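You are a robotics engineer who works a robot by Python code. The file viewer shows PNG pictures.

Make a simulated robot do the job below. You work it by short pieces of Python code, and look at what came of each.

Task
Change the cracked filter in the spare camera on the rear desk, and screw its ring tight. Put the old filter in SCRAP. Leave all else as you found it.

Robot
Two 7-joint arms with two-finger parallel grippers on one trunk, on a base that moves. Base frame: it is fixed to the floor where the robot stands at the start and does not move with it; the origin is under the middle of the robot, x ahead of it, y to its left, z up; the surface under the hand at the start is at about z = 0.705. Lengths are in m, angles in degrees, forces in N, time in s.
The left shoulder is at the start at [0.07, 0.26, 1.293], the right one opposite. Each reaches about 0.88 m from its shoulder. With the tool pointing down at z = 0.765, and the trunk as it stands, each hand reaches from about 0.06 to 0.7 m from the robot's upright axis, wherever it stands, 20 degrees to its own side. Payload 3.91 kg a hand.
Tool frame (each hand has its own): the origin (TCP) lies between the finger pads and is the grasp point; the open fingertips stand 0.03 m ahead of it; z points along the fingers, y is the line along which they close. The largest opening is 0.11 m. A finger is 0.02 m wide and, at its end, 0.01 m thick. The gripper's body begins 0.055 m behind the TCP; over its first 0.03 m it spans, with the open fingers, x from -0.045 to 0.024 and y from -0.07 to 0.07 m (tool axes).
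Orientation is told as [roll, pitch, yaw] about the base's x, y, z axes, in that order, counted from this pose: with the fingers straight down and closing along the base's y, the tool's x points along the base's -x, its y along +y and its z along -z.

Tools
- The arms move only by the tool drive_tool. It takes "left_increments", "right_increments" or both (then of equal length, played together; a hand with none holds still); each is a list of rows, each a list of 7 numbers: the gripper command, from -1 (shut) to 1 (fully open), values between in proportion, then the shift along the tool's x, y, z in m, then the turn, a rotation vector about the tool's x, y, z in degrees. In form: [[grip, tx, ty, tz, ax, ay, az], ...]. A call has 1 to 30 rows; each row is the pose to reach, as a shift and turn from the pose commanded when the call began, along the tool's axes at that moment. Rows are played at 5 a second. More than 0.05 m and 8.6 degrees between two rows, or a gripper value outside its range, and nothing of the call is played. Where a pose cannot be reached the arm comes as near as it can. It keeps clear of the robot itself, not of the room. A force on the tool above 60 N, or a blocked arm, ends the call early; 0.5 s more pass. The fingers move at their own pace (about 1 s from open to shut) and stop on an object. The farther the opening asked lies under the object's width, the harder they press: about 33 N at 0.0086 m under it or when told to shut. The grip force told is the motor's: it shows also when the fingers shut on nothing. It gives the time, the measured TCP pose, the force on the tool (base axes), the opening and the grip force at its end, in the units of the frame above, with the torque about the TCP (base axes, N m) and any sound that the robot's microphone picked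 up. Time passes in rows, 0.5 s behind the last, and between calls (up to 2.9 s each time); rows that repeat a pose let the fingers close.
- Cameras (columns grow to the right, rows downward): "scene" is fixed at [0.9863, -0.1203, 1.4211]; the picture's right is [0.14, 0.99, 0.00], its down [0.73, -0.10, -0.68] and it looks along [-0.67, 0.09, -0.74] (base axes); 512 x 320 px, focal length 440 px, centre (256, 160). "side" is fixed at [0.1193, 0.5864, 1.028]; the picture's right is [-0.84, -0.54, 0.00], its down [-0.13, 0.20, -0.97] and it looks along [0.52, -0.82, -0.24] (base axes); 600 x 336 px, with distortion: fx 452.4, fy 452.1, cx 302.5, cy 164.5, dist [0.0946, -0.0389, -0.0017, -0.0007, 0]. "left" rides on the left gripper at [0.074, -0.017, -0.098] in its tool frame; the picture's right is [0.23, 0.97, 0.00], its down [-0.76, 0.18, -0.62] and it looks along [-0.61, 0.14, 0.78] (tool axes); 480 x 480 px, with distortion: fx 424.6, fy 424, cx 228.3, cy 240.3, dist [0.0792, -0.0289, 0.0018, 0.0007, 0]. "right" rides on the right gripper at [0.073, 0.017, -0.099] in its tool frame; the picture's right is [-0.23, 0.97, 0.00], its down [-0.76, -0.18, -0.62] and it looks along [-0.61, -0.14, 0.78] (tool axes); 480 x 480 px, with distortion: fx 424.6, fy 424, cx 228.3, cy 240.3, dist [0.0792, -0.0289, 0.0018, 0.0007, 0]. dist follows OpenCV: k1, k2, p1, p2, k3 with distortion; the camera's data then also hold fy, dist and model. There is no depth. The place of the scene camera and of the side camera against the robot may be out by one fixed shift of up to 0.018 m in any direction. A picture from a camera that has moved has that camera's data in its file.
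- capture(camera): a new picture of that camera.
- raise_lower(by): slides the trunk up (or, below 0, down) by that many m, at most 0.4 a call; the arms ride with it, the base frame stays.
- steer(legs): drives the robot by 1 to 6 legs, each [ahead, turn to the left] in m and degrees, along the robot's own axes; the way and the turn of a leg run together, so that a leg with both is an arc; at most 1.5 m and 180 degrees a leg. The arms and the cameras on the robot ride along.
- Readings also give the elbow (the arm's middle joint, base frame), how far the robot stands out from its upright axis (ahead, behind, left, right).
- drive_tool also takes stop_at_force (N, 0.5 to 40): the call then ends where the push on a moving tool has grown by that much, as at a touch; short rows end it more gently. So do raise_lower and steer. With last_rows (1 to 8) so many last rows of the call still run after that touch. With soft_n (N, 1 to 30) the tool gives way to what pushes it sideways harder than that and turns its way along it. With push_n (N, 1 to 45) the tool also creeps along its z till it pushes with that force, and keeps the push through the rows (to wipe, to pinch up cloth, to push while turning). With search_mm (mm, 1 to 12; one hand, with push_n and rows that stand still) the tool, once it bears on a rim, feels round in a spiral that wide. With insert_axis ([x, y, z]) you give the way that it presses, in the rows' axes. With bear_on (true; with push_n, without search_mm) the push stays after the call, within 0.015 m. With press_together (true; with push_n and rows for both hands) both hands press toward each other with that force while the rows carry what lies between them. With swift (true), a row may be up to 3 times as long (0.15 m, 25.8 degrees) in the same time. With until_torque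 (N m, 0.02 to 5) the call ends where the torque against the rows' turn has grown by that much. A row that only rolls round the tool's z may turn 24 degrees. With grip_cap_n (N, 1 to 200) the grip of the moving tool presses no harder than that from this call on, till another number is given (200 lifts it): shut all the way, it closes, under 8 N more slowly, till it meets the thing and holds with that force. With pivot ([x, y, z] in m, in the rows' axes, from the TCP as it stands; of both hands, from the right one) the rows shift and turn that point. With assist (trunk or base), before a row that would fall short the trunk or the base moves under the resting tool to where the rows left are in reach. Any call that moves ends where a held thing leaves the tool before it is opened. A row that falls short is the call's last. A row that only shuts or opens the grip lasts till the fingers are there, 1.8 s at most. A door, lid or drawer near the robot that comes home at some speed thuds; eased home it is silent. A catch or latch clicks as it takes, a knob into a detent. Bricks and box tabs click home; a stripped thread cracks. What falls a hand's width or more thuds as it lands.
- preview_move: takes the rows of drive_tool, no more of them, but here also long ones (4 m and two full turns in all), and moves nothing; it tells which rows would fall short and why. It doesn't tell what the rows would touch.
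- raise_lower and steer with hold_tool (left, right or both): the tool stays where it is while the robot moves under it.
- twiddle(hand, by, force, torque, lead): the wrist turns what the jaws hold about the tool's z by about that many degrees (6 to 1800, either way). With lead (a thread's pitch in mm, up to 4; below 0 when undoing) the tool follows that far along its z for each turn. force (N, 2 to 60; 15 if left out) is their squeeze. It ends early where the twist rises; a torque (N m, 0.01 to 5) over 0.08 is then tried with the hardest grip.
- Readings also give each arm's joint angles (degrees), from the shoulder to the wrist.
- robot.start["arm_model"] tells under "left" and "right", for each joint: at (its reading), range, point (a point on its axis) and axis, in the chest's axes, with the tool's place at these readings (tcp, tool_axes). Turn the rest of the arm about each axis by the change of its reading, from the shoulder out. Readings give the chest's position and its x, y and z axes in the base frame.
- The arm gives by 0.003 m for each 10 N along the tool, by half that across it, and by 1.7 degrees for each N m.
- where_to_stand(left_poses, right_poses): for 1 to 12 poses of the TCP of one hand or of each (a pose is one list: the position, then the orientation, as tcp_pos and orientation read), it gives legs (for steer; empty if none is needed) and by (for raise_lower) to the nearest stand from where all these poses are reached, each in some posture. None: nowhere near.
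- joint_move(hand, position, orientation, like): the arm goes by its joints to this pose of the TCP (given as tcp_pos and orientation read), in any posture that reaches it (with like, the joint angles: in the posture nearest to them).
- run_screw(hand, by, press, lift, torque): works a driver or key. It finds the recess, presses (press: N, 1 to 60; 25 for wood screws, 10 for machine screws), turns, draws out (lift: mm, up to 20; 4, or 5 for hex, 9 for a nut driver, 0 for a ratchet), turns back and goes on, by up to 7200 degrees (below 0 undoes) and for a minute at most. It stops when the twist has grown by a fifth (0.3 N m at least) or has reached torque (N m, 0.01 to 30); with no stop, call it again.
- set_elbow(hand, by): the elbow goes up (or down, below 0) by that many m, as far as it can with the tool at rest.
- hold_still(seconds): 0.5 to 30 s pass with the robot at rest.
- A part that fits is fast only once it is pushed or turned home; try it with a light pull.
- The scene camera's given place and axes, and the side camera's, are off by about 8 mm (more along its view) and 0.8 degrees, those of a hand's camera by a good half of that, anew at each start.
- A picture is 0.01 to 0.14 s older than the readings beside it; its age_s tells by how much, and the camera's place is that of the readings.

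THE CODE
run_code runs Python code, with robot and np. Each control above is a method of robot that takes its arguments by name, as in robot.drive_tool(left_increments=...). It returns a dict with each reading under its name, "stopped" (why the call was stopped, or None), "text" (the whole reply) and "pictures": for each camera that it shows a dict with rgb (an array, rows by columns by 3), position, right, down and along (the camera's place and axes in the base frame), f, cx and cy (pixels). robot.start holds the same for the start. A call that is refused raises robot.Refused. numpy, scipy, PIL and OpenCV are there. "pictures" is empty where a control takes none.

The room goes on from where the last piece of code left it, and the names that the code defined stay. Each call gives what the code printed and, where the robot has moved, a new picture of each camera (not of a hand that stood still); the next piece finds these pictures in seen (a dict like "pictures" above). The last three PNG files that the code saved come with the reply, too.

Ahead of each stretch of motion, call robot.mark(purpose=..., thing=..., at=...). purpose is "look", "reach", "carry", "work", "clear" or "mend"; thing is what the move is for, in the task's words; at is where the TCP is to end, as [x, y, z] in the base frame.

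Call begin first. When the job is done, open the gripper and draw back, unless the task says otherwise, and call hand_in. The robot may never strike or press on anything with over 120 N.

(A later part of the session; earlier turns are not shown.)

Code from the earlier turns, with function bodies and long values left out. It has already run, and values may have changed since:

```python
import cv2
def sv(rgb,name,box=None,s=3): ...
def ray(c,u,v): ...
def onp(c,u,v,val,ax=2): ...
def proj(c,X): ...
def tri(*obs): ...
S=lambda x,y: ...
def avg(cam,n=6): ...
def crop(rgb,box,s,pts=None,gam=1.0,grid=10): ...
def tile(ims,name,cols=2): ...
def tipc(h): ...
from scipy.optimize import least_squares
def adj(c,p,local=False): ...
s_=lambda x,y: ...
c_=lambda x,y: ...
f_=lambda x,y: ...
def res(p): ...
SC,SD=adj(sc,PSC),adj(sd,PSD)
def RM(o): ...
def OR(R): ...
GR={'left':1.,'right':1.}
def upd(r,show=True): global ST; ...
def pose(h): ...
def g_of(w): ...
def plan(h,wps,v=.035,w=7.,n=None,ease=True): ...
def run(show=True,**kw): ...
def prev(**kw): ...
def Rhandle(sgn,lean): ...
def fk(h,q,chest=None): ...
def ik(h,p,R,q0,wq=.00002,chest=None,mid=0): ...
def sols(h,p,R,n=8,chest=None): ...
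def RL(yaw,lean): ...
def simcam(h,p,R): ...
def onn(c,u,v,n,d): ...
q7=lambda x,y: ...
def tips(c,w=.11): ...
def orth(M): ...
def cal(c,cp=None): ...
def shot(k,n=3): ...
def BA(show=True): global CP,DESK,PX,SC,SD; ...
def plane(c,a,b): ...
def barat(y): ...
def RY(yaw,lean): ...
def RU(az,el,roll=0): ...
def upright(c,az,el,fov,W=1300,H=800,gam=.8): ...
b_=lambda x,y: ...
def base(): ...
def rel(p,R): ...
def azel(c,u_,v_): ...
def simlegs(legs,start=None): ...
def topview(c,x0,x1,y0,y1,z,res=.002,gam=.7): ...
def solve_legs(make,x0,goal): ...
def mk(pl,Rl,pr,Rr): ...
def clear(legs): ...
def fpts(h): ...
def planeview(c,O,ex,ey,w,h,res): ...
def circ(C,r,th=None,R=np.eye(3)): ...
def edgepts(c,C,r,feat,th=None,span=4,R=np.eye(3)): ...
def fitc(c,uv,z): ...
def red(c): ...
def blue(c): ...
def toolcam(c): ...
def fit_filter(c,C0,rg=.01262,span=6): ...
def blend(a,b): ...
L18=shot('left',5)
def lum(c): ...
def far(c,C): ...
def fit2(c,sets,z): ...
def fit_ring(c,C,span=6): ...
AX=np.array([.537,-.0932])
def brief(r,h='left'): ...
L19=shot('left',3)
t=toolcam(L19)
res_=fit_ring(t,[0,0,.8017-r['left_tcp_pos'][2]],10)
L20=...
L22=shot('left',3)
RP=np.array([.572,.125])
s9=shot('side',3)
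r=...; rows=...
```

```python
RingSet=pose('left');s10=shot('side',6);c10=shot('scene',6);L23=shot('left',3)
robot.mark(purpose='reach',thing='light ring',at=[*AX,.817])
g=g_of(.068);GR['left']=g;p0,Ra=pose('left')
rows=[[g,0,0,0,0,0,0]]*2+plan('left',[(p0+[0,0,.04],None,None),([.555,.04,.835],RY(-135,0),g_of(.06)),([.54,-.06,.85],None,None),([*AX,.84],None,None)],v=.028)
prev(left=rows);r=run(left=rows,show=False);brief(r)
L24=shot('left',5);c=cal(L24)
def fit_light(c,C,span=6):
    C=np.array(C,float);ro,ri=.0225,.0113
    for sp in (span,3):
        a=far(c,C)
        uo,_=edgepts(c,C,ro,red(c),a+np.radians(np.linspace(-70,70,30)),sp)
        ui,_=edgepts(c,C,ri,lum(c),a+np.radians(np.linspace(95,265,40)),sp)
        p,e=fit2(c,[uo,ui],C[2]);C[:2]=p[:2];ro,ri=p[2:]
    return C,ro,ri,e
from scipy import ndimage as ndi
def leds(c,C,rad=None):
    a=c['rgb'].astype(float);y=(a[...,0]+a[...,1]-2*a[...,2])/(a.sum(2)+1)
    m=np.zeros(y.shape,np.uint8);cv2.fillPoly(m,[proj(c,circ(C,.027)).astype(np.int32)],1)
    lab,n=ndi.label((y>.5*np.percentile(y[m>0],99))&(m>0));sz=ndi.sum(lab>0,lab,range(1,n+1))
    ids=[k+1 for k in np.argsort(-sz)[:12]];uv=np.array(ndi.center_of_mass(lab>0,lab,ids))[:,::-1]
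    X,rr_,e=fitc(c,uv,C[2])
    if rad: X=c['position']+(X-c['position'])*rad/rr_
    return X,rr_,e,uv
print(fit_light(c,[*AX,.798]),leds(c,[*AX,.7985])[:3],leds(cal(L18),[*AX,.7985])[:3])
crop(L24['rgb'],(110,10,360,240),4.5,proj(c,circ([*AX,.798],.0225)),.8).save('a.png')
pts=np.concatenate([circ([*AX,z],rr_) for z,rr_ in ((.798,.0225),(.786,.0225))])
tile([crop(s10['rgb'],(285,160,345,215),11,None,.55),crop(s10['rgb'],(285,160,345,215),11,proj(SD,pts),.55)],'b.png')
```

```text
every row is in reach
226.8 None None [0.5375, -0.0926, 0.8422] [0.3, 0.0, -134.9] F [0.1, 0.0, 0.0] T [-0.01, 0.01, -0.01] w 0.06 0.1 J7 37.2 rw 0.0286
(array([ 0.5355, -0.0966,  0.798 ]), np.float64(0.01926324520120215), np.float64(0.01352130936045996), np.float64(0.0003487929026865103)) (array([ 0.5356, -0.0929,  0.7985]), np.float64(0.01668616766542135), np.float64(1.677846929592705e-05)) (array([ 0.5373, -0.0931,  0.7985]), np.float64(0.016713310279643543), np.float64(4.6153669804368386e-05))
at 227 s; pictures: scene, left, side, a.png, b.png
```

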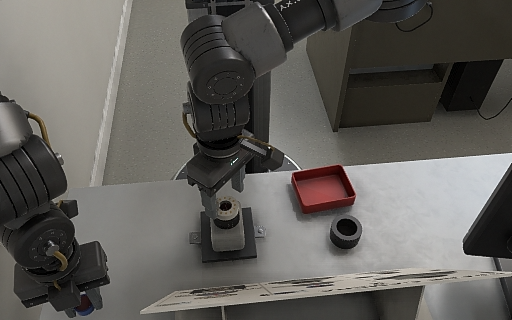

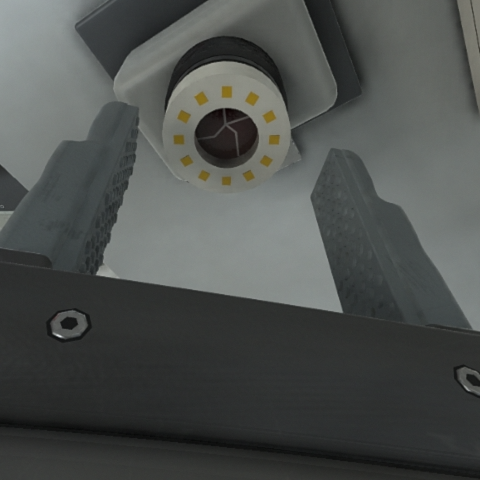

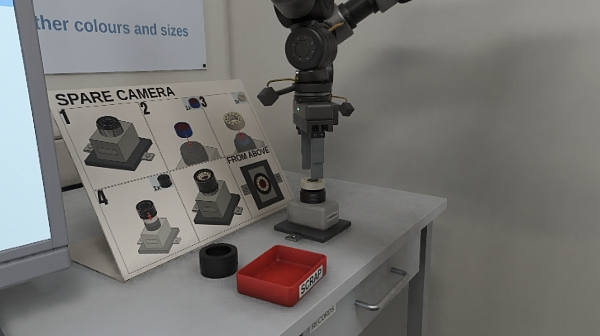

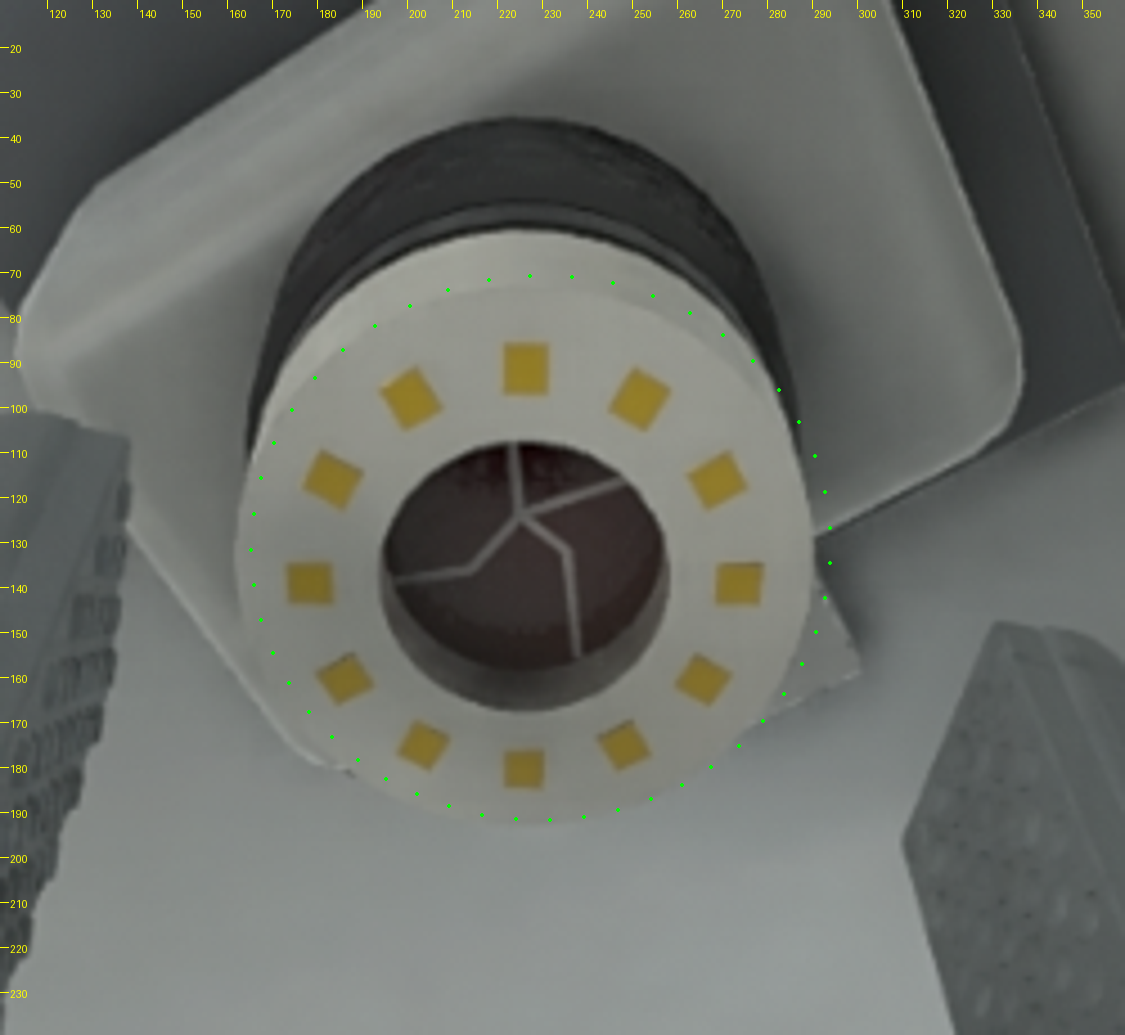

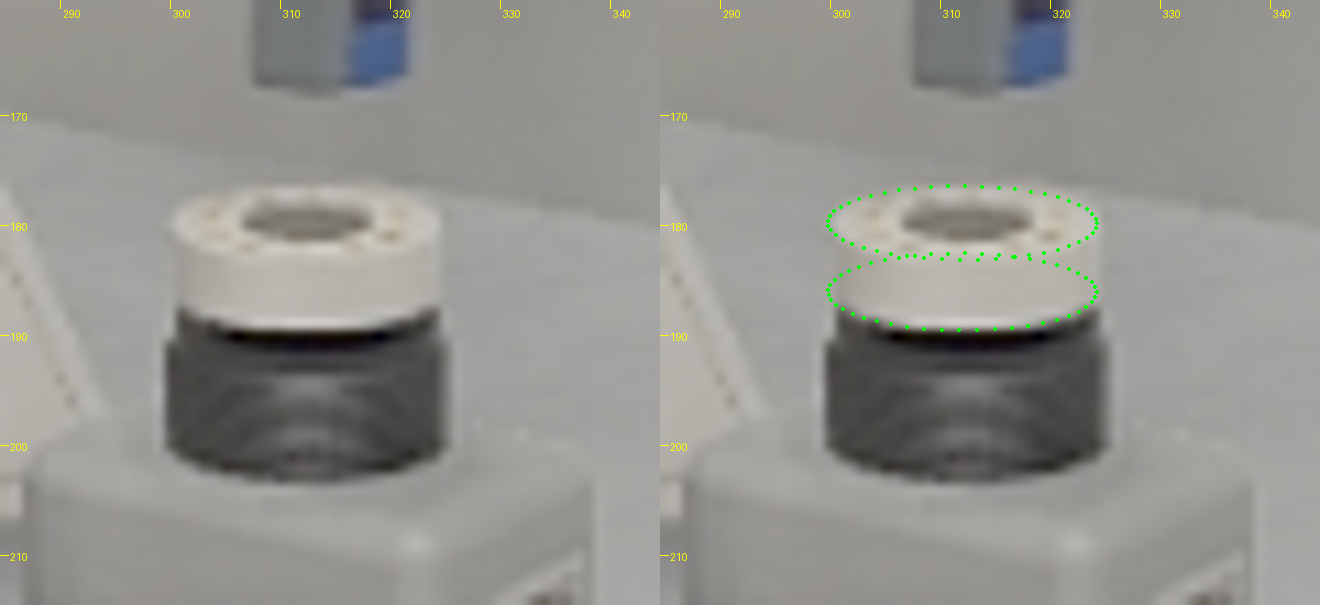

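```python
RLED=.0167
print('gripped ring in hand',fit_ring(toolcam(L20),[0,0,-.0095])[0],fit_ring(toolcam(L23),[0,0,-.0095]))
def led_in_hand(z0,n=3):
    c=shot('left',n);return leds(toolcam(c),[0,0,z0],RLED)[0],c
H=leds(toolcam(L24),[0,0,-.0437],RLED)[0];print(H)
want=np.array([0,-.0002,-.0182]);d=(H-want)*[-1,1,-1];g=GR['left']
r=run(left=[[g,d[0]*min(1,2*s),d[1]*min(1,2*s),d[2]*s,0,0,0] for s in (.3,.6,.85,1)],show=False);brief(r)
H,L25=led_in_hand(-.0182);print(H);d=(H-want)*[-1,1,-1]
if not r['stopped'] and np.abs(d).max()<.004:
    r=run(left=[[g,*d,0,0,0],[-1,*d,0,0,0]],grip_cap_n=22,show=False);brief(r)
    H,L26=led_in_hand(-.0182);print(H);LightOn=pose('left')
    LP=np.array([.572,.04])
    robot.mark(purpose='carry',thing='light ring',at=[*LP,.735])
    r=run(left=[[-1,0,0,-z,0,0,0] for z in (.003,.007,.012,.017,.022)],stop_at_force=8,show=False);brief(r)
    H,L27=led_in_hand(-.0182);print(H)
    s9=shot('side',5);crop(s9['rgb'],(280,145,350,215),10,None,.55).save('a.png')
```

```text
gripped ring in hand [ 0.0002  0.0001 -0.0095] (array([ 0.0007,  0.    , -0.0095]), np.float64(0.028589727839443087), np.float64(0.01947482283573009), np.float64(0.00011245334590761526))
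[ 0.0016 -0.0013 -0.0439]
228.1 None None [0.5376, -0.0938, 0.8161] [0.4, 0.0, -134.9] F [0.2, 0.2, -0.6] T [0.01, -0.02, 0.02] w 0.06 0.1 J7 34.6 rw 0.0286
[ 0.0007  0.0001 -0.0176]
229.4 None None [0.5363, -0.0944, 0.8163] [0.3, 0.0, -134.9] F [1.4, -0.5, -0.4] T [0.06, 0.02, 0.02] w 0.0433 19.3 J7 34.6 rw 0.0286
[-0.0004  0.0002 -0.0182]
230.8 None None [0.5353, -0.095, 0.8374] [0.4, 0.0, -134.9] F [0.2, -0.2, 0.3] T [-0.01, -0.01, 0.01] w 0.0433 20.2 J7 37.1 rw 0.0286
[-0.0005  0.0001 -0.0181]
at 231 s; pictures: scene, left, side, a.png
```

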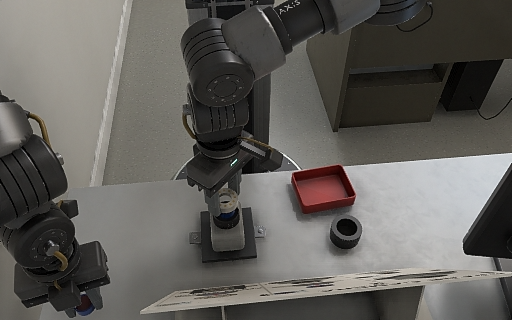

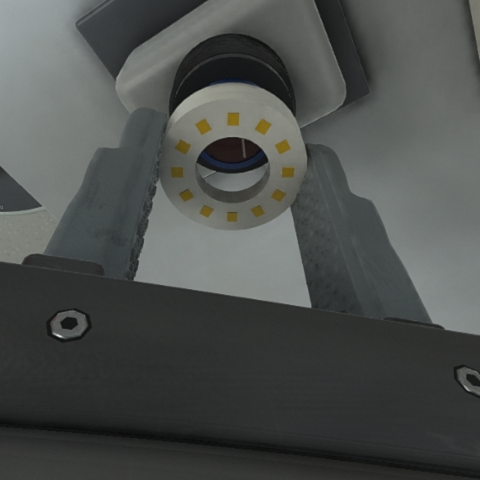

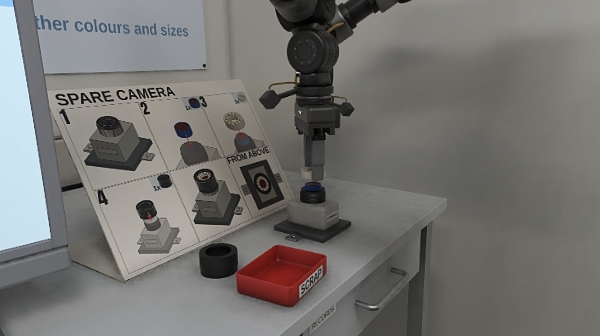

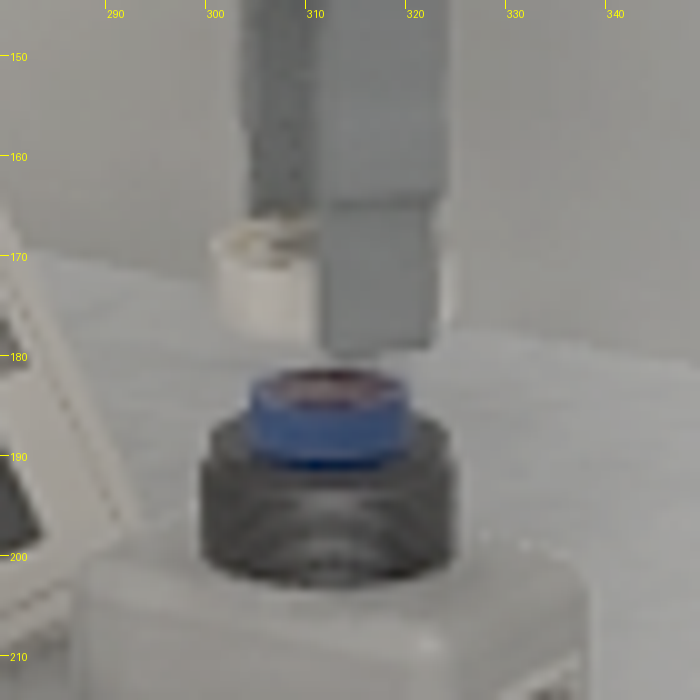

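```python
rows=plan('left',[([.552,-.025,.835],RY(-135,0),None),([.57,.034,.785],None,None),([*LP,.743],None,None)],v=.022);prev(left=rows)
r=run(left=rows,show=False);brief(r)
if not r['stopped']:
    r=run(left=[[-1,0,0,.002*k,0,0,0] for k in range(1,9)],stop_at_force=3,show=False);brief(r)
    LightSet=pose('left');H,L28=led_in_hand(-.0182);print(H)
    s11=shot('side',8);c11=shot('scene',8)
    if r['left_tcp_pos'][2]<.738 and r['left_width']>.04:
        robot.mark(purpose='reach',thing='old filter',at=[*AX,.814])
        g=g_of(.056);GR['left']=g;p0,Ra=pose('left')
        rows=[[g,0,0,0,0,0,0]]*2+plan('left',[(p0+[0,0,.04],None,None),([.56,0,.83],RY(-135,0),g_of(.044)),([.542,-.07,.843],None,None),([*AX,.836],None,None)],v=.025)
        r=run(left=rows,show=False);brief(r)
        L29=shot('left',5);c=cal(L29);Cf,e=fit_filter(c,[*AX,.791]);print(Cf,e,fit_filter(toolcam(L29),[0,0,-.045]))
        crop(L29['rgb'],(130,20,330,200),5.5,proj(c,circ(Cf,.015)),.55).save('a.png')
        pts=np.concatenate([circ([*AX,z],rr_) for z,rr_ in ((.7915,.015),(.782,.022))])
        tile([crop(s11['rgb'],(285,160,345,215),11,None,.55),crop(s11['rgb'],(285,160,345,215),11,proj(SD,pts),.55)],'b.png')
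```

```text
every row is in reach
233.7 None None [0.5729, 0.0412, 0.7436] [-0.1, -0.5, -135.0] F [0.6, 0.7, -0.5] T [-0.04, -0.01, 0.02] w 0.0433 18.7 J7 20.3 rw 0.0286
235.6 stopped in row 7 (left hand): the force on the tool changed by as much as was asked; the commanded pose now lies on the row's line, as far along as the tool got None [0.5724, 0.0411, 0.7358] [-0.1, -0.5, -135.0] F [1.0, 0.7, 0.2] T [0.0, 0.0, 0.01] w 0.0433 19.2 J7 19.3 rw 0.0286
[-0.0005  0.0002 -0.0181]
238.9 None None [0.5345, -0.0961, 0.8351] [0.0, 0.1, -135.3] F [-0.1, 0.5, 0.1] T [0.02, -0.01, -0.01] w 0.0443 0.0 J7 35.8 rw 0.0286
[ 0.5353 -0.0952  0.79  ] 4.4187364230674486e-05 (array([-0.0011, -0.0001, -0.045 ]), np.float64(3.940431899771609e-05))
at 239 s; pictures: scene, side, a.png, b.png
```

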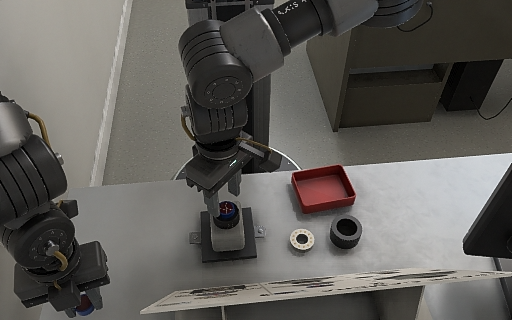

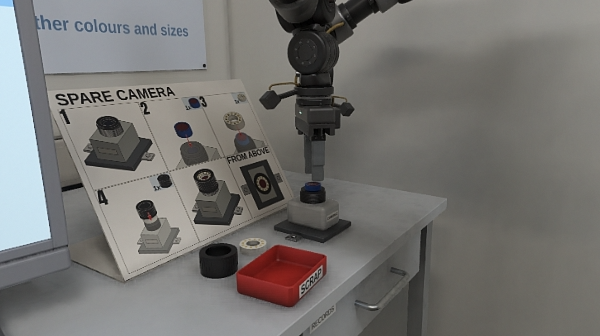

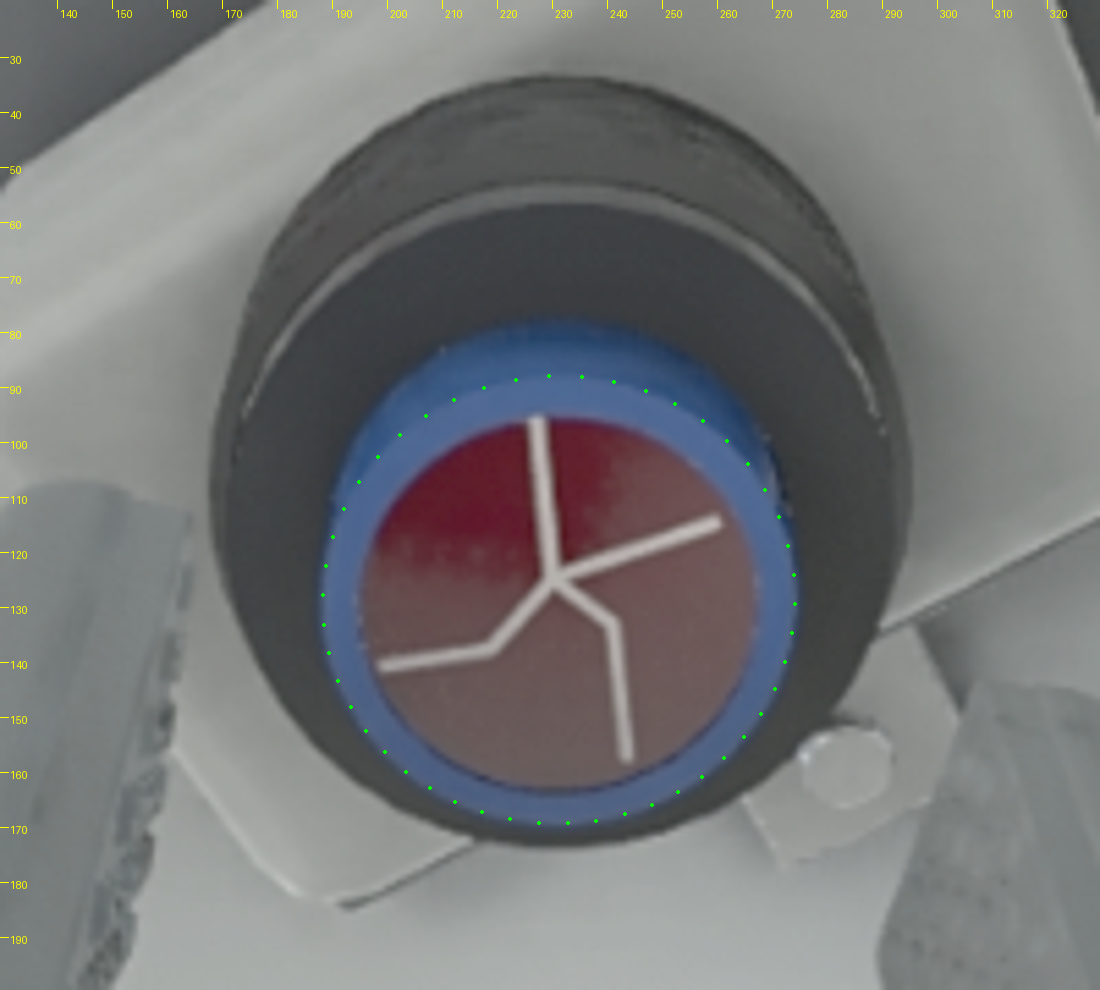

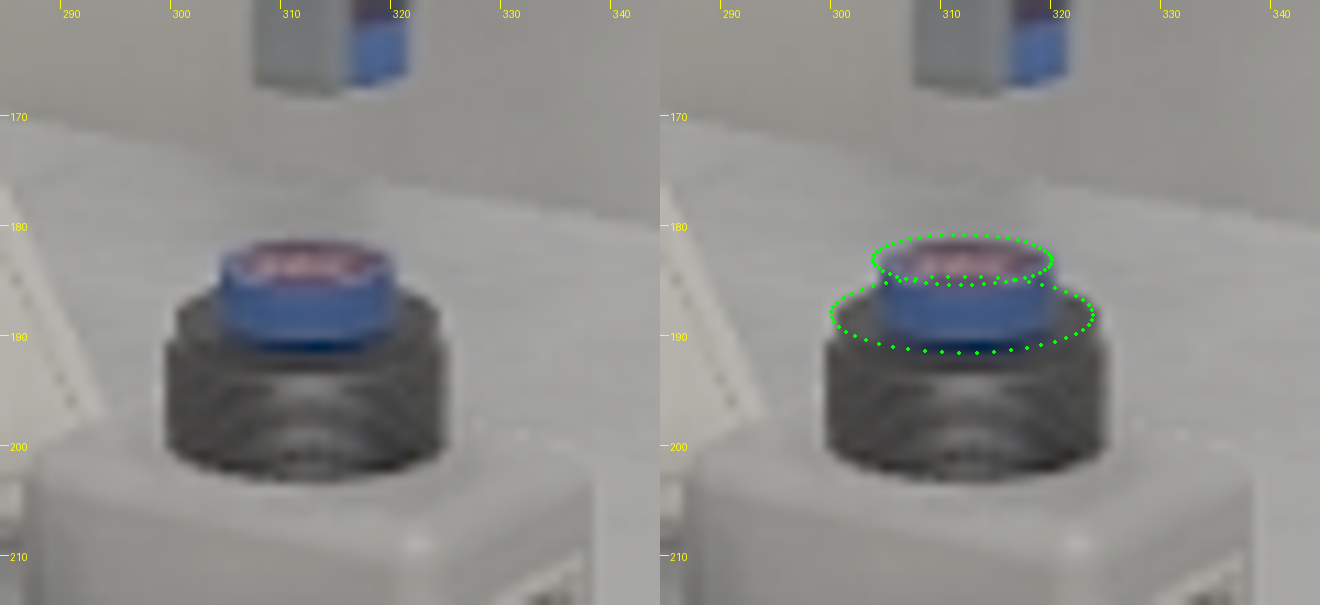

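```python
H=fit_filter(toolcam(L29),[0,0,-.045])[0]
want=np.array([0,0,-.0218]);d=(H-want)*[-1,1,-1];g=GR['left']
r=run(left=[[g,d[0]*min(1,2*s),d[1]*min(1,2*s),(d[2]-.001)*s,0,0,0] for s in (.25,.5,.75,.92,1)],stop_at_force=6,show=False);brief(r)
L30=shot('left',3);H=fit_filter(toolcam(L30),want,span=8)[0];print(H);d=(H-want)*[-1,1,-1]
if not r['stopped'] and np.abs(d).max()<.004:
    r=run(left=[[g,*d,0,0,0],[-1,*d,0,0,0]],grip_cap_n=25,show=False);brief(r)
    L31=shot('left',3);print(fit_filter(toolcam(L31),want)[0])
    TP=np.array([.463,.107])
    robot.mark(purpose='carry',thing='old filter',at=[*TP,.742])
    r=run(left=[[-1,0,0,-z,0,0,0] for z in (.003,.007,.012,.017)],stop_at_force=8,show=False);brief(r)
    H=fit_filter(toolcam(shot('left',2)),want)[0];print(H)
    if not r['stopped'] and r['left_width']>.025 and abs(H[2]-want[2])<.003:
        rows=plan('left',[([.52,-.04,.838],None,None),([.47,.085,.81],RY(-140,0),None),([*TP,.775],None,None),([*TP,.752],None,None)],v=.025);prev(left=rows)
        r=run(left=rows,show=False);brief(r)
        if not r['stopped']:
            r=run(left=[[-1,0,0,.002*k,0,0,0] for k in range(1,10)],stop_at_force=3,show=False);brief(r)
```

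```text
240.3 None None [0.5364, -0.0934, 0.8131] [0.1, 0.0, -135.4] F [0.1, -1.6, 2.0] T [-0.11, -0.06, 0.0] w 0.0445 1.0 J7 33.8 rw 0.0286
[ 0.0009  0.     -0.0227]
241.5 None None [0.5361, -0.0939, 0.8132] [0.1, 0.5, -135.2] F [0.5, 0.8, 4.0] T [0.01, -0.02, -0.01] w 0.0287 22.6 J7 34.2 rw 0.0286
[ 0.0006  0.0002 -0.0229]
242.9 None None [0.5357, -0.0942, 0.8282] [0.2, 0.5, -135.1] F [0.1, -0.6, -0.7] T [0.02, -0.03, -0.02] w 0.0287 22.8 J7 36.0 rw 0.0286
[ 0.0006  0.0002 -0.0227]
every row is in reach
245.9 None None [0.4634, 0.1083, 0.7515] [-0.3, -0.2, -140.0] F [0.0, 0.5, -1.2] T [0.01, 0.01, 0.0] w 0.0287 22.8 J7 29.5 rw 0.0286
247.7 stopped in row 7 (left hand): the force on the tool changed by as much as was asked; the commanded pose now lies on the row's line, as far along as the tool got None [0.4627, 0.1079, 0.7439] [-0.3, -0.3, -140.0] F [-0.6, 0.5, 0.2] T [-0.03, 0.03, -0.03] w 0.0287 22.0 J7 28.3 rw 0.0286
at 248 s; pictures: scene, left, side
```

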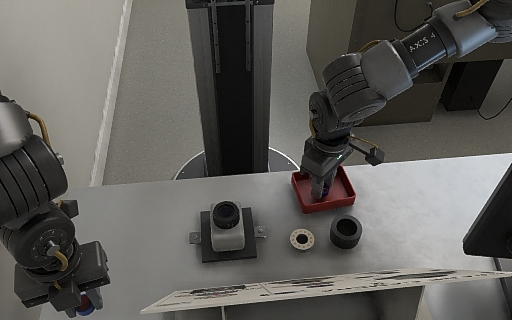

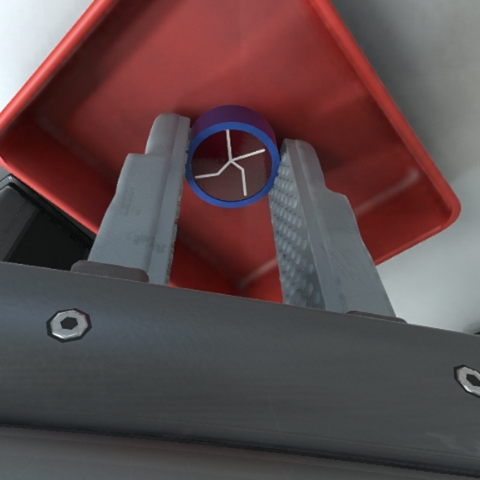

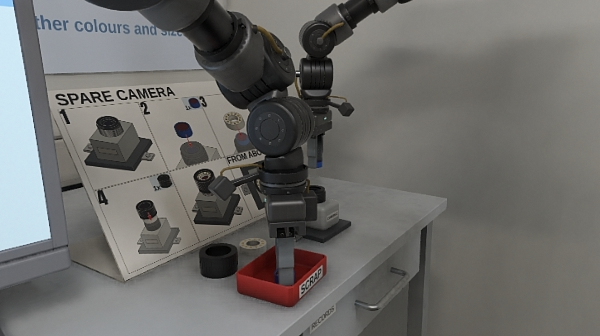

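```python
g=g_of(.042);GR['left']=g;p0,Ra=pose('left')
rl=[[g,0,0,0,0,0,0]]*2+plan('left',[(p0+[0,0,.045],None,None),([.51,.125,.81],RY(-135,0),g_of(.06)),([.565,.135,.805],None,None)],n=12)
rr=plan('right',[([.62,-.26,.83],RY(16,0),None),([.55,-.125,.848],RY(28,0),None),([.536,-.0937,.832],RY(30,0),None)],n=14)
prev(left=rl,right=rr)
robot.mark(purpose='carry',thing='new filter',at=[.536,-.0937,.813])
c12=shot('scene',6)
r=run(left=rl,right=rr,show=False);brief(r);brief(r,'right')
R19=shot('right',8);s12=shot('side',8);c13=shot('scene',8)
print(fit_filter(toolcam(R19),[0,0,-.02]))
crop(R19['rgb'],(120,40,320,240),5,None,.45).save('a.png')
tile([crop(s12['rgb'],(285,155,345,210),10,None,.55),crop(c13['rgb'],(196,180,256,235),10,None,.55),crop(c12['rgb'],(196,185,256,240),10,None,.4),crop(c11['rgb'],(196,185,256,240),10,None,.55)],'b.png')
```

```text
every row is in reach
251.0 None None [0.565, 0.1333, 0.8042] [-0.2, 0.0, -135.1] F [-0.3, 0.4, -1.3] T [-0.01, 0.01, 0.02] w 0.0596 0.2 J7 23.3 rw 0.0286
251.0 None None [0.5373, -0.0969, 0.8303] [-0.1, 0.0, 29.9] F [0.4, 0.7, 0.0] T [0.0, 0.02, 0.01] w 0.0286 26.4 J7 140.1 rw 0.0286
(array([-0.0007, -0.0006, -0.02  ]), np.float64(8.036170093709324e-05))
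at 251 s; pictures: scene, right, left, side, a.png, b.png
```

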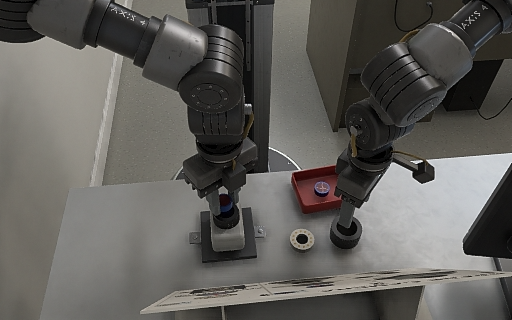

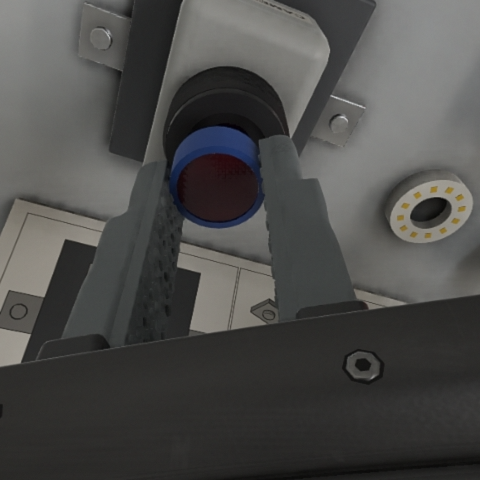

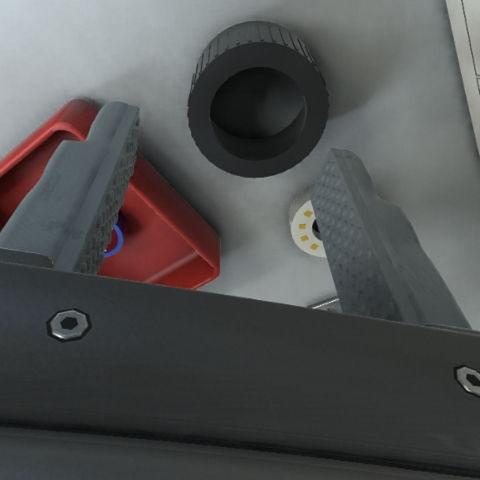

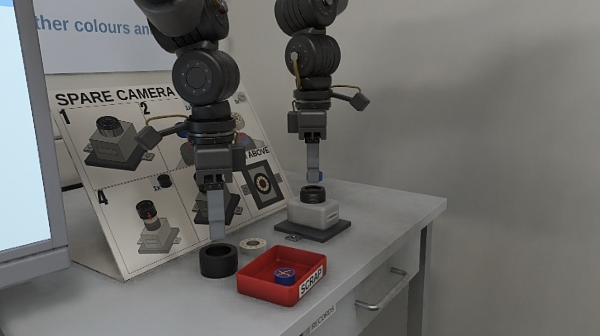

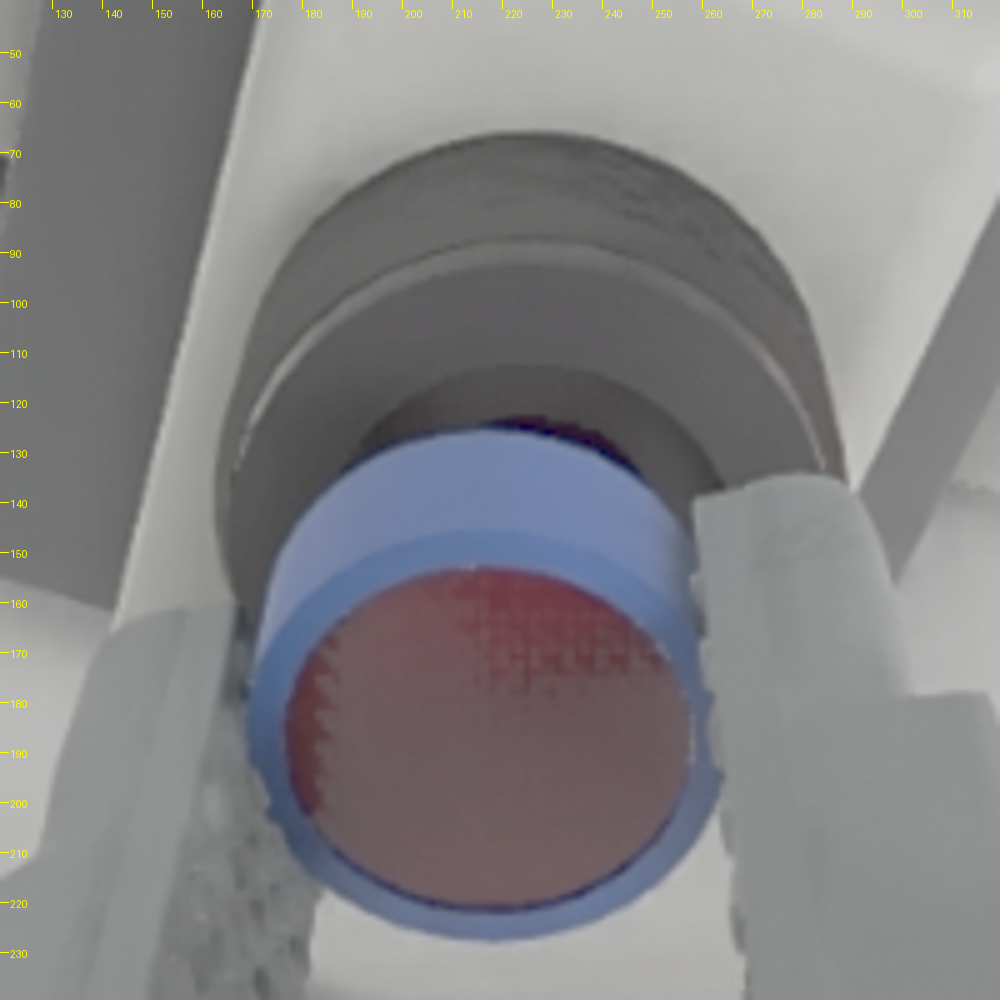

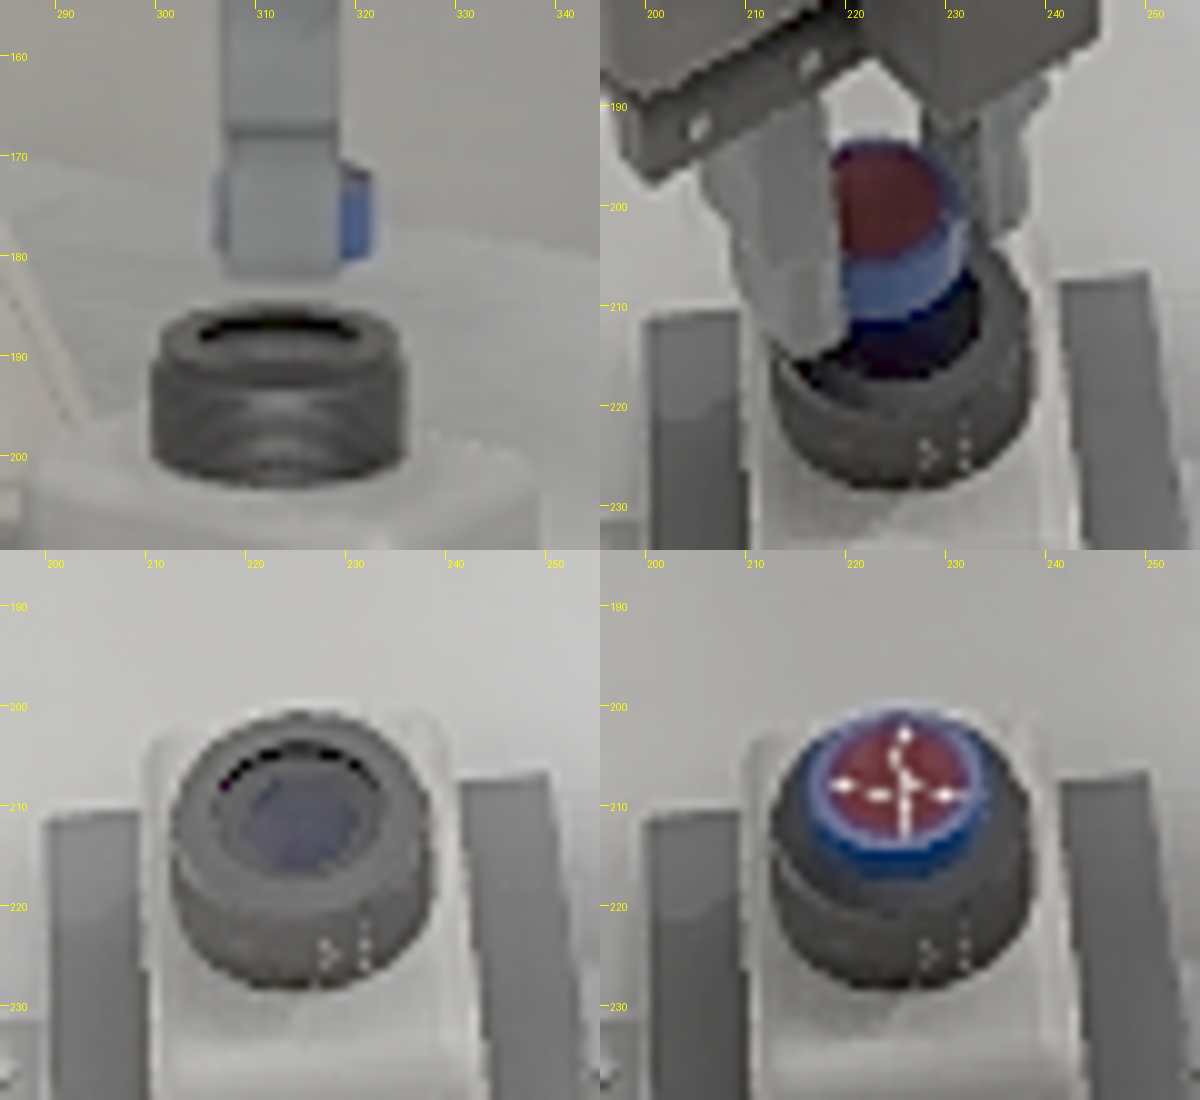

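```python
def barrel_edges(t,B,rt,rb,hb,span=5):
    a=far(t,B);L=np.sqrt(lum(t))
    ub,_=edgepts(t,B-[0,0,hb],rb,-lum(t),a+np.radians(np.linspace(118,242,40)),span)
    ut,_=edgepts(t,B,rt,-L,a+np.radians(np.linspace(112,248,40)),min(span,2.5))
    return ub,ut
def rfit(t,uv,C): X=np.array([onp(t,*p,C[2]) for p in uv]);return np.hypot(X[:,0]-C[0],X[:,1]-C[1])
# barrel model from the left picture in which the old filter sat concentric
t=toolcam(L29);F=fit_filter(t,[0,0,-.045])[0];a=far(t,F)
B=F-[0,0,.0095]
ut,_=edgepts(t,B,.022,-np.sqrt(lum(t)),a+np.radians(np.linspace(112,248,40)),2.5)
uf,_=edgepts(t,B,.022,-lum(t),a+np.radians(np.linspace(-45,45,24)),3)
ub,_=edgepts(t,B-[0,0,.021],.0238,-lum(t),a+np.radians(np.linspace(118,242,40)),5)
for dz in (.009,.010,.011): print(dz,F,fitc(t,np.r_[ut,uf],F[2]-dz))
for dz in (.029,.031,.033): print(dz,fitc(t,ub,F[2]-dz))
t=toolcam(R19);F=fit_filter(t,[0,0,-.02])[0];a=far(t,F)
ubot,_=edgepts(t,F-[0,0,.0125],.015,t['rgb'][...,2].astype(float),a+np.radians(np.linspace(122,238,30)),4)
for dz in (.0115,.0125,.0135): print('filter bottom',dz,F,fitc(t,ubot,F[2]-dz))
B=np.array([.002,.001,-.048]);ub,ut=barrel_edges(t,B,.022,.0238,.021)
ur,_=edgepts(t,B,.0155,-np.sqrt(lum(t)),far(t,B)+np.radians(np.linspace(125,235,30)),3)
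for z in (-.047,-.0485,-.05): print(z,fitc(t,ut,z),fitc(t,ub,z-.021),fitc(t,ur,z))
crop(R19['rgb'],(120,40,320,240),5,np.r_[ub,ut,ur,ubot],.45).save('a.png')
print('light ring by right cam',leds(cal(R19),[.572,.041,.717],RLED)[:3])
```

```text
0.009 [-0.0011 -0.0001 -0.045 ] (array([-0.0011,  0.0001, -0.054 ]), np.float64(0.022132730902655356), np.float64(4.081719180856237e-05))
0.01 [-0.0011 -0.0001 -0.045 ] (array([-0.0007,  0.0002, -0.055 ]), np.float64(0.02228101784249646), np.float64(4.105872966921227e-05))
0.011 [-0.0011 -0.0001 -0.045 ] (array([-0.0003,  0.0003, -0.056 ]), np.float64(0.022429305033905014), np.float64(4.130009514817165e-05))
0.029 (array([-0.0017, -0.0001, -0.074 ]), np.float64(0.02382016127675829), np.float64(3.419995856395602e-05))
0.031 (array([-0.001 ,  0.0001, -0.076 ]), np.float64(0.024101635236453225), np.float64(3.459541578697094e-05))
0.033 (array([-0.0003,  0.0002, -0.078 ]), np.float64(0.02438310961868502), np.float64(3.499080574470917e-05))
filter bottom 0.0115 [-0.0007 -0.0006 -0.02  ] (array([-0.0018, -0.0004, -0.0315]), np.float64(0.014803451076553774), np.float64(3.399349861746108e-05))
filter bottom 0.0125 [-0.0007 -0.0006 -0.02  ] (array([-0.0013, -0.0006, -0.0325]), np.float64(0.014921746766927558), np.float64(3.425875437049024e-05))
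filter bottom 0.0135 [-0.0007 -0.0006 -0.02  ] (array([-0.0007, -0.0007, -0.0335]), np.float64(0.015040047064598178), np.float64(3.452393247255561e-05))
-0.047 (array([ 0.0007,  0.0016, -0.047 ]), np.float64(0.02169851452599654), np.float64(3.444250493059818e-05)) (array([ 0.0007,  0.0017, -0.068 ]), np.float64(0.023696787988247404), np.float64(2.682087371604948e-05)) (array([ 0.0011,  0.0015, -0.047 ]), np.float64(0.015184870921060356), np.float64(3.571856358912471e-05))
-0.0485 (array([ 0.0014,  0.0015, -0.0485]), np.float64(0.021928657958310633), np.float64(3.480441426668458e-05)) (array([ 0.0013,  0.0016, -0.0695]), np.float64(0.02391564809984136), np.float64(2.7072287698402808e-05)) (array([ 0.0018,  0.0013, -0.0485]), np.float64(0.015345970487232775), np.float64(3.608846873732422e-05))
-0.05 (array([ 0.0022,  0.0013, -0.05  ]), np.float64(0.02215880276166186), np.float64(3.516686646829262e-05)) (array([ 0.002 ,  0.0014, -0.071 ]), np.float64(0.024134508361401272), np.float64(2.7323786218851412e-05)) (array([ 0.0025,  0.0012, -0.05  ]), np.float64(0.015507071740786166), np.float64(3.645828073667572e-05))
light ring by right cam (array([0.5729, 0.0403, 0.7172]), np.float64(0.01671288703961844), np.float64(3.257190543455232e-05))
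at 251 s; pictures: a.png
```

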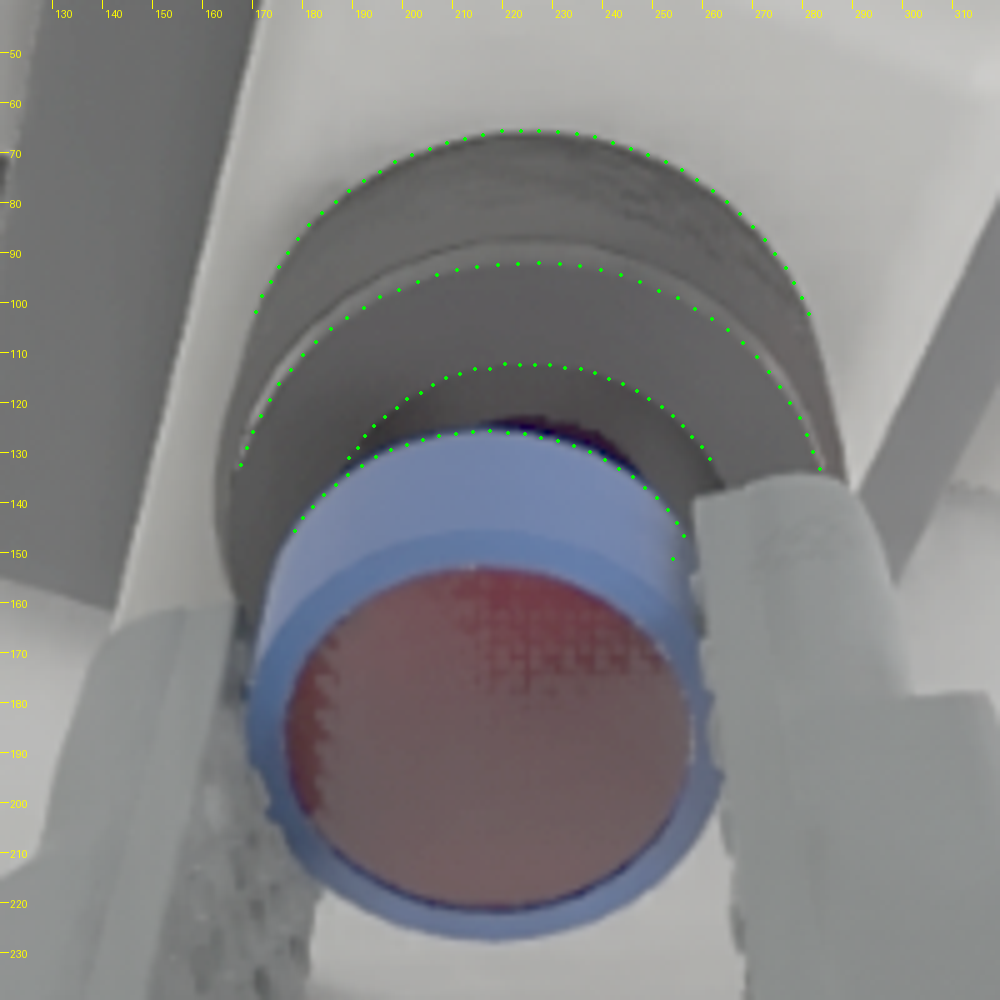

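```python
RT,RB,HB=.0221,.0241,.0217
def fit_barrel(t,B,top=True):
    B=np.array(B,float)
    for sp in (7,3,2):
        ub,ut=barrel_edges(t,B,RT,RB,HB,sp)
        f=lambda p:np.r_[rfit(t,ub,p-[0,0,HB])-RB,(rfit(t,ut,p)-RT) if (top and sp<7) else []]*1e4
        o=least_squares(f,B,loss='cauchy',f_scale=.7 if sp<7 else 10,x_scale=1e-3);B=o.x
    return B,np.median(np.abs(o.fun))*1e-4,np.r_[ub,ut]
B,e,_=fit_barrel(toolcam(R19),[.002,.0014,-.049]);print(B,e)
d=np.array([-(B[0]-F[0]),B[1]-F[1],.012])
r=run(right=[[-1,d[0]*a,d[1]*a,d[2]*b,0,0,0] for a,b in ((.6,.3),(1,.7),(1,1))],show=False);brief(r,'right')
R20=shot('right',8);s13=shot('side',8);t=toolcam(R20)
F=fit_filter(t,[0,0,-.02])[0];B,e,uv=fit_barrel(t,[F[0],F[1],-.0375]);print(F,B,e,(B-F)*1000)
tile([crop(R20['rgb'],(130,60,310,240),3.5,uv,.45),crop(s13['rgb'],(285,155,345,210),10,None,.55)],'a.png')
```

```text
[ 0.002   0.0014 -0.0495] 3.5641763883174915e-05
252.0 None None [0.5369, -0.0891, 0.8169] [-0.1, 0.0, 29.9] F [-1.2, 0.0, -0.5] T [-0.01, 0.01, 0.01] w 0.0286 25.8 J7 138.6 rw 0.0286
[-0.0008 -0.0006 -0.0199] [-0.0021 -0.0022 -0.0368] 3.550840619927567e-05 [ -1.2999  -1.5326 -16.8284]
at 252 s; pictures: scene, right, side, a.png
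```

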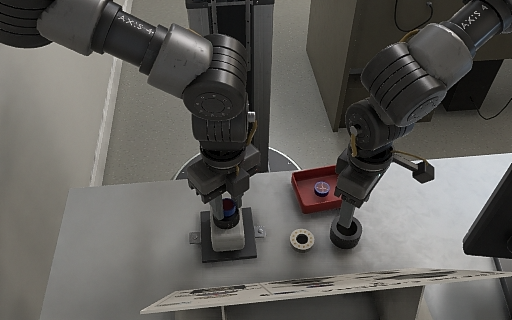

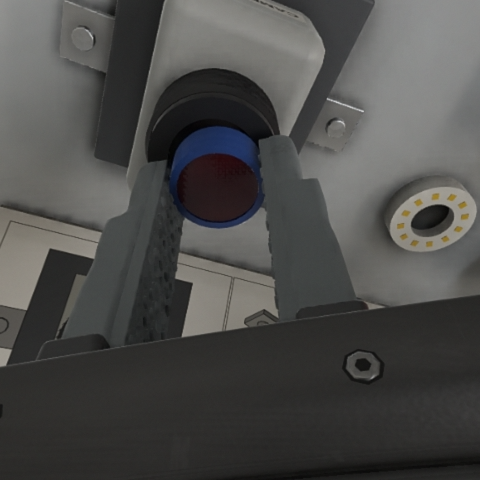

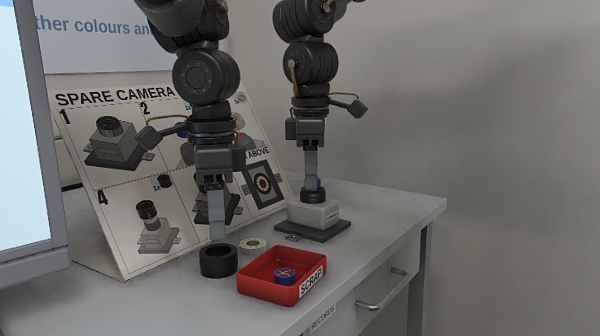

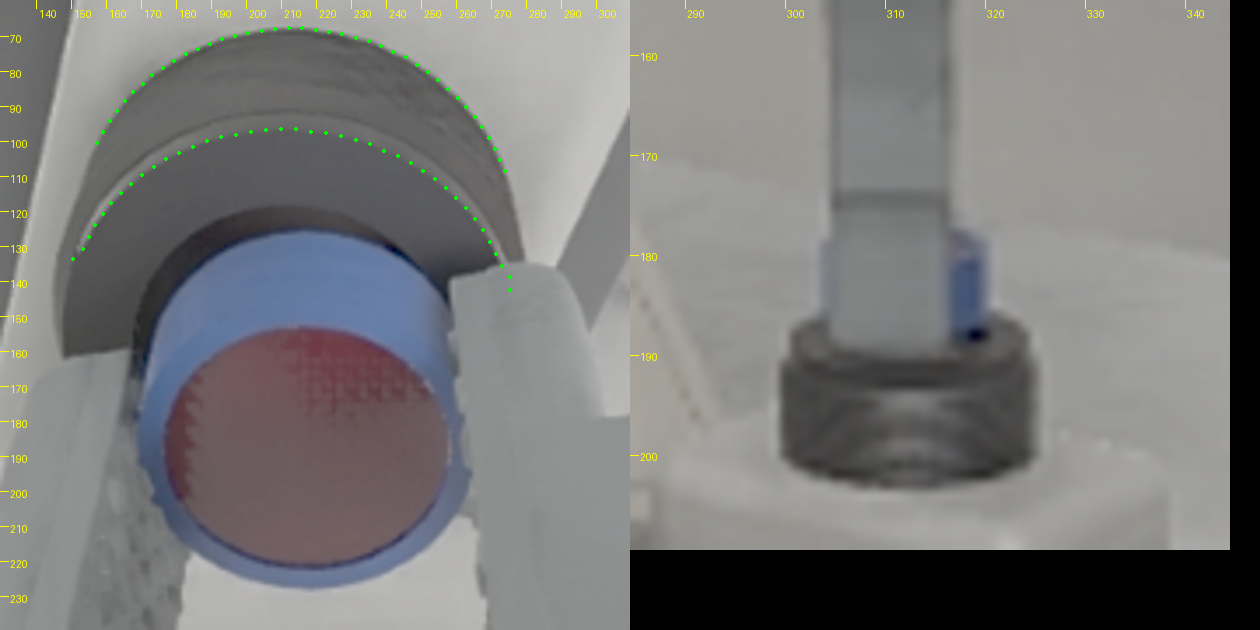

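```python
d=np.array([-(B[0]-F[0])*.8,(B[1]-F[1])*.8,.0015])
r=run(right=[[-1,*(d*s),0,0,0] for s in (.5,1)],show=False);brief(r,'right');print(r['chest position'])
R21=shot('right',6);s13=shot('side',6);t=toolcam(R21)
F=fit_filter(t,[0,0,-.02])[0];B,e,uv=fit_barrel(t,[F[0],F[1],-.0353]);print(F,B,e,(B-F)*1000)
tile([crop(R21['rgb'],(130,60,310,240),3.5,uv,.45),crop(s13['rgb'],(285,155,345,210),10,None,.55)],'a.png')
```

```text
252.7 None None [0.5386, -0.0931, 0.818] [-0.1, -0.1, 29.9] F [0.4, -0.7, 0.3] T [0.02, -0.03, 0.03] w 0.0286 25.9 J7 138.5 rw 0.0286
[0.0784, -0.0235, 1.2967]
[-0.0007 -0.0006 -0.02  ] [-0.0008 -0.0002 -0.0365] 3.32203034166343e-05 [ -0.0624   0.4584 -16.5012]
at 253 s; pictures: scene, side, a.png
```

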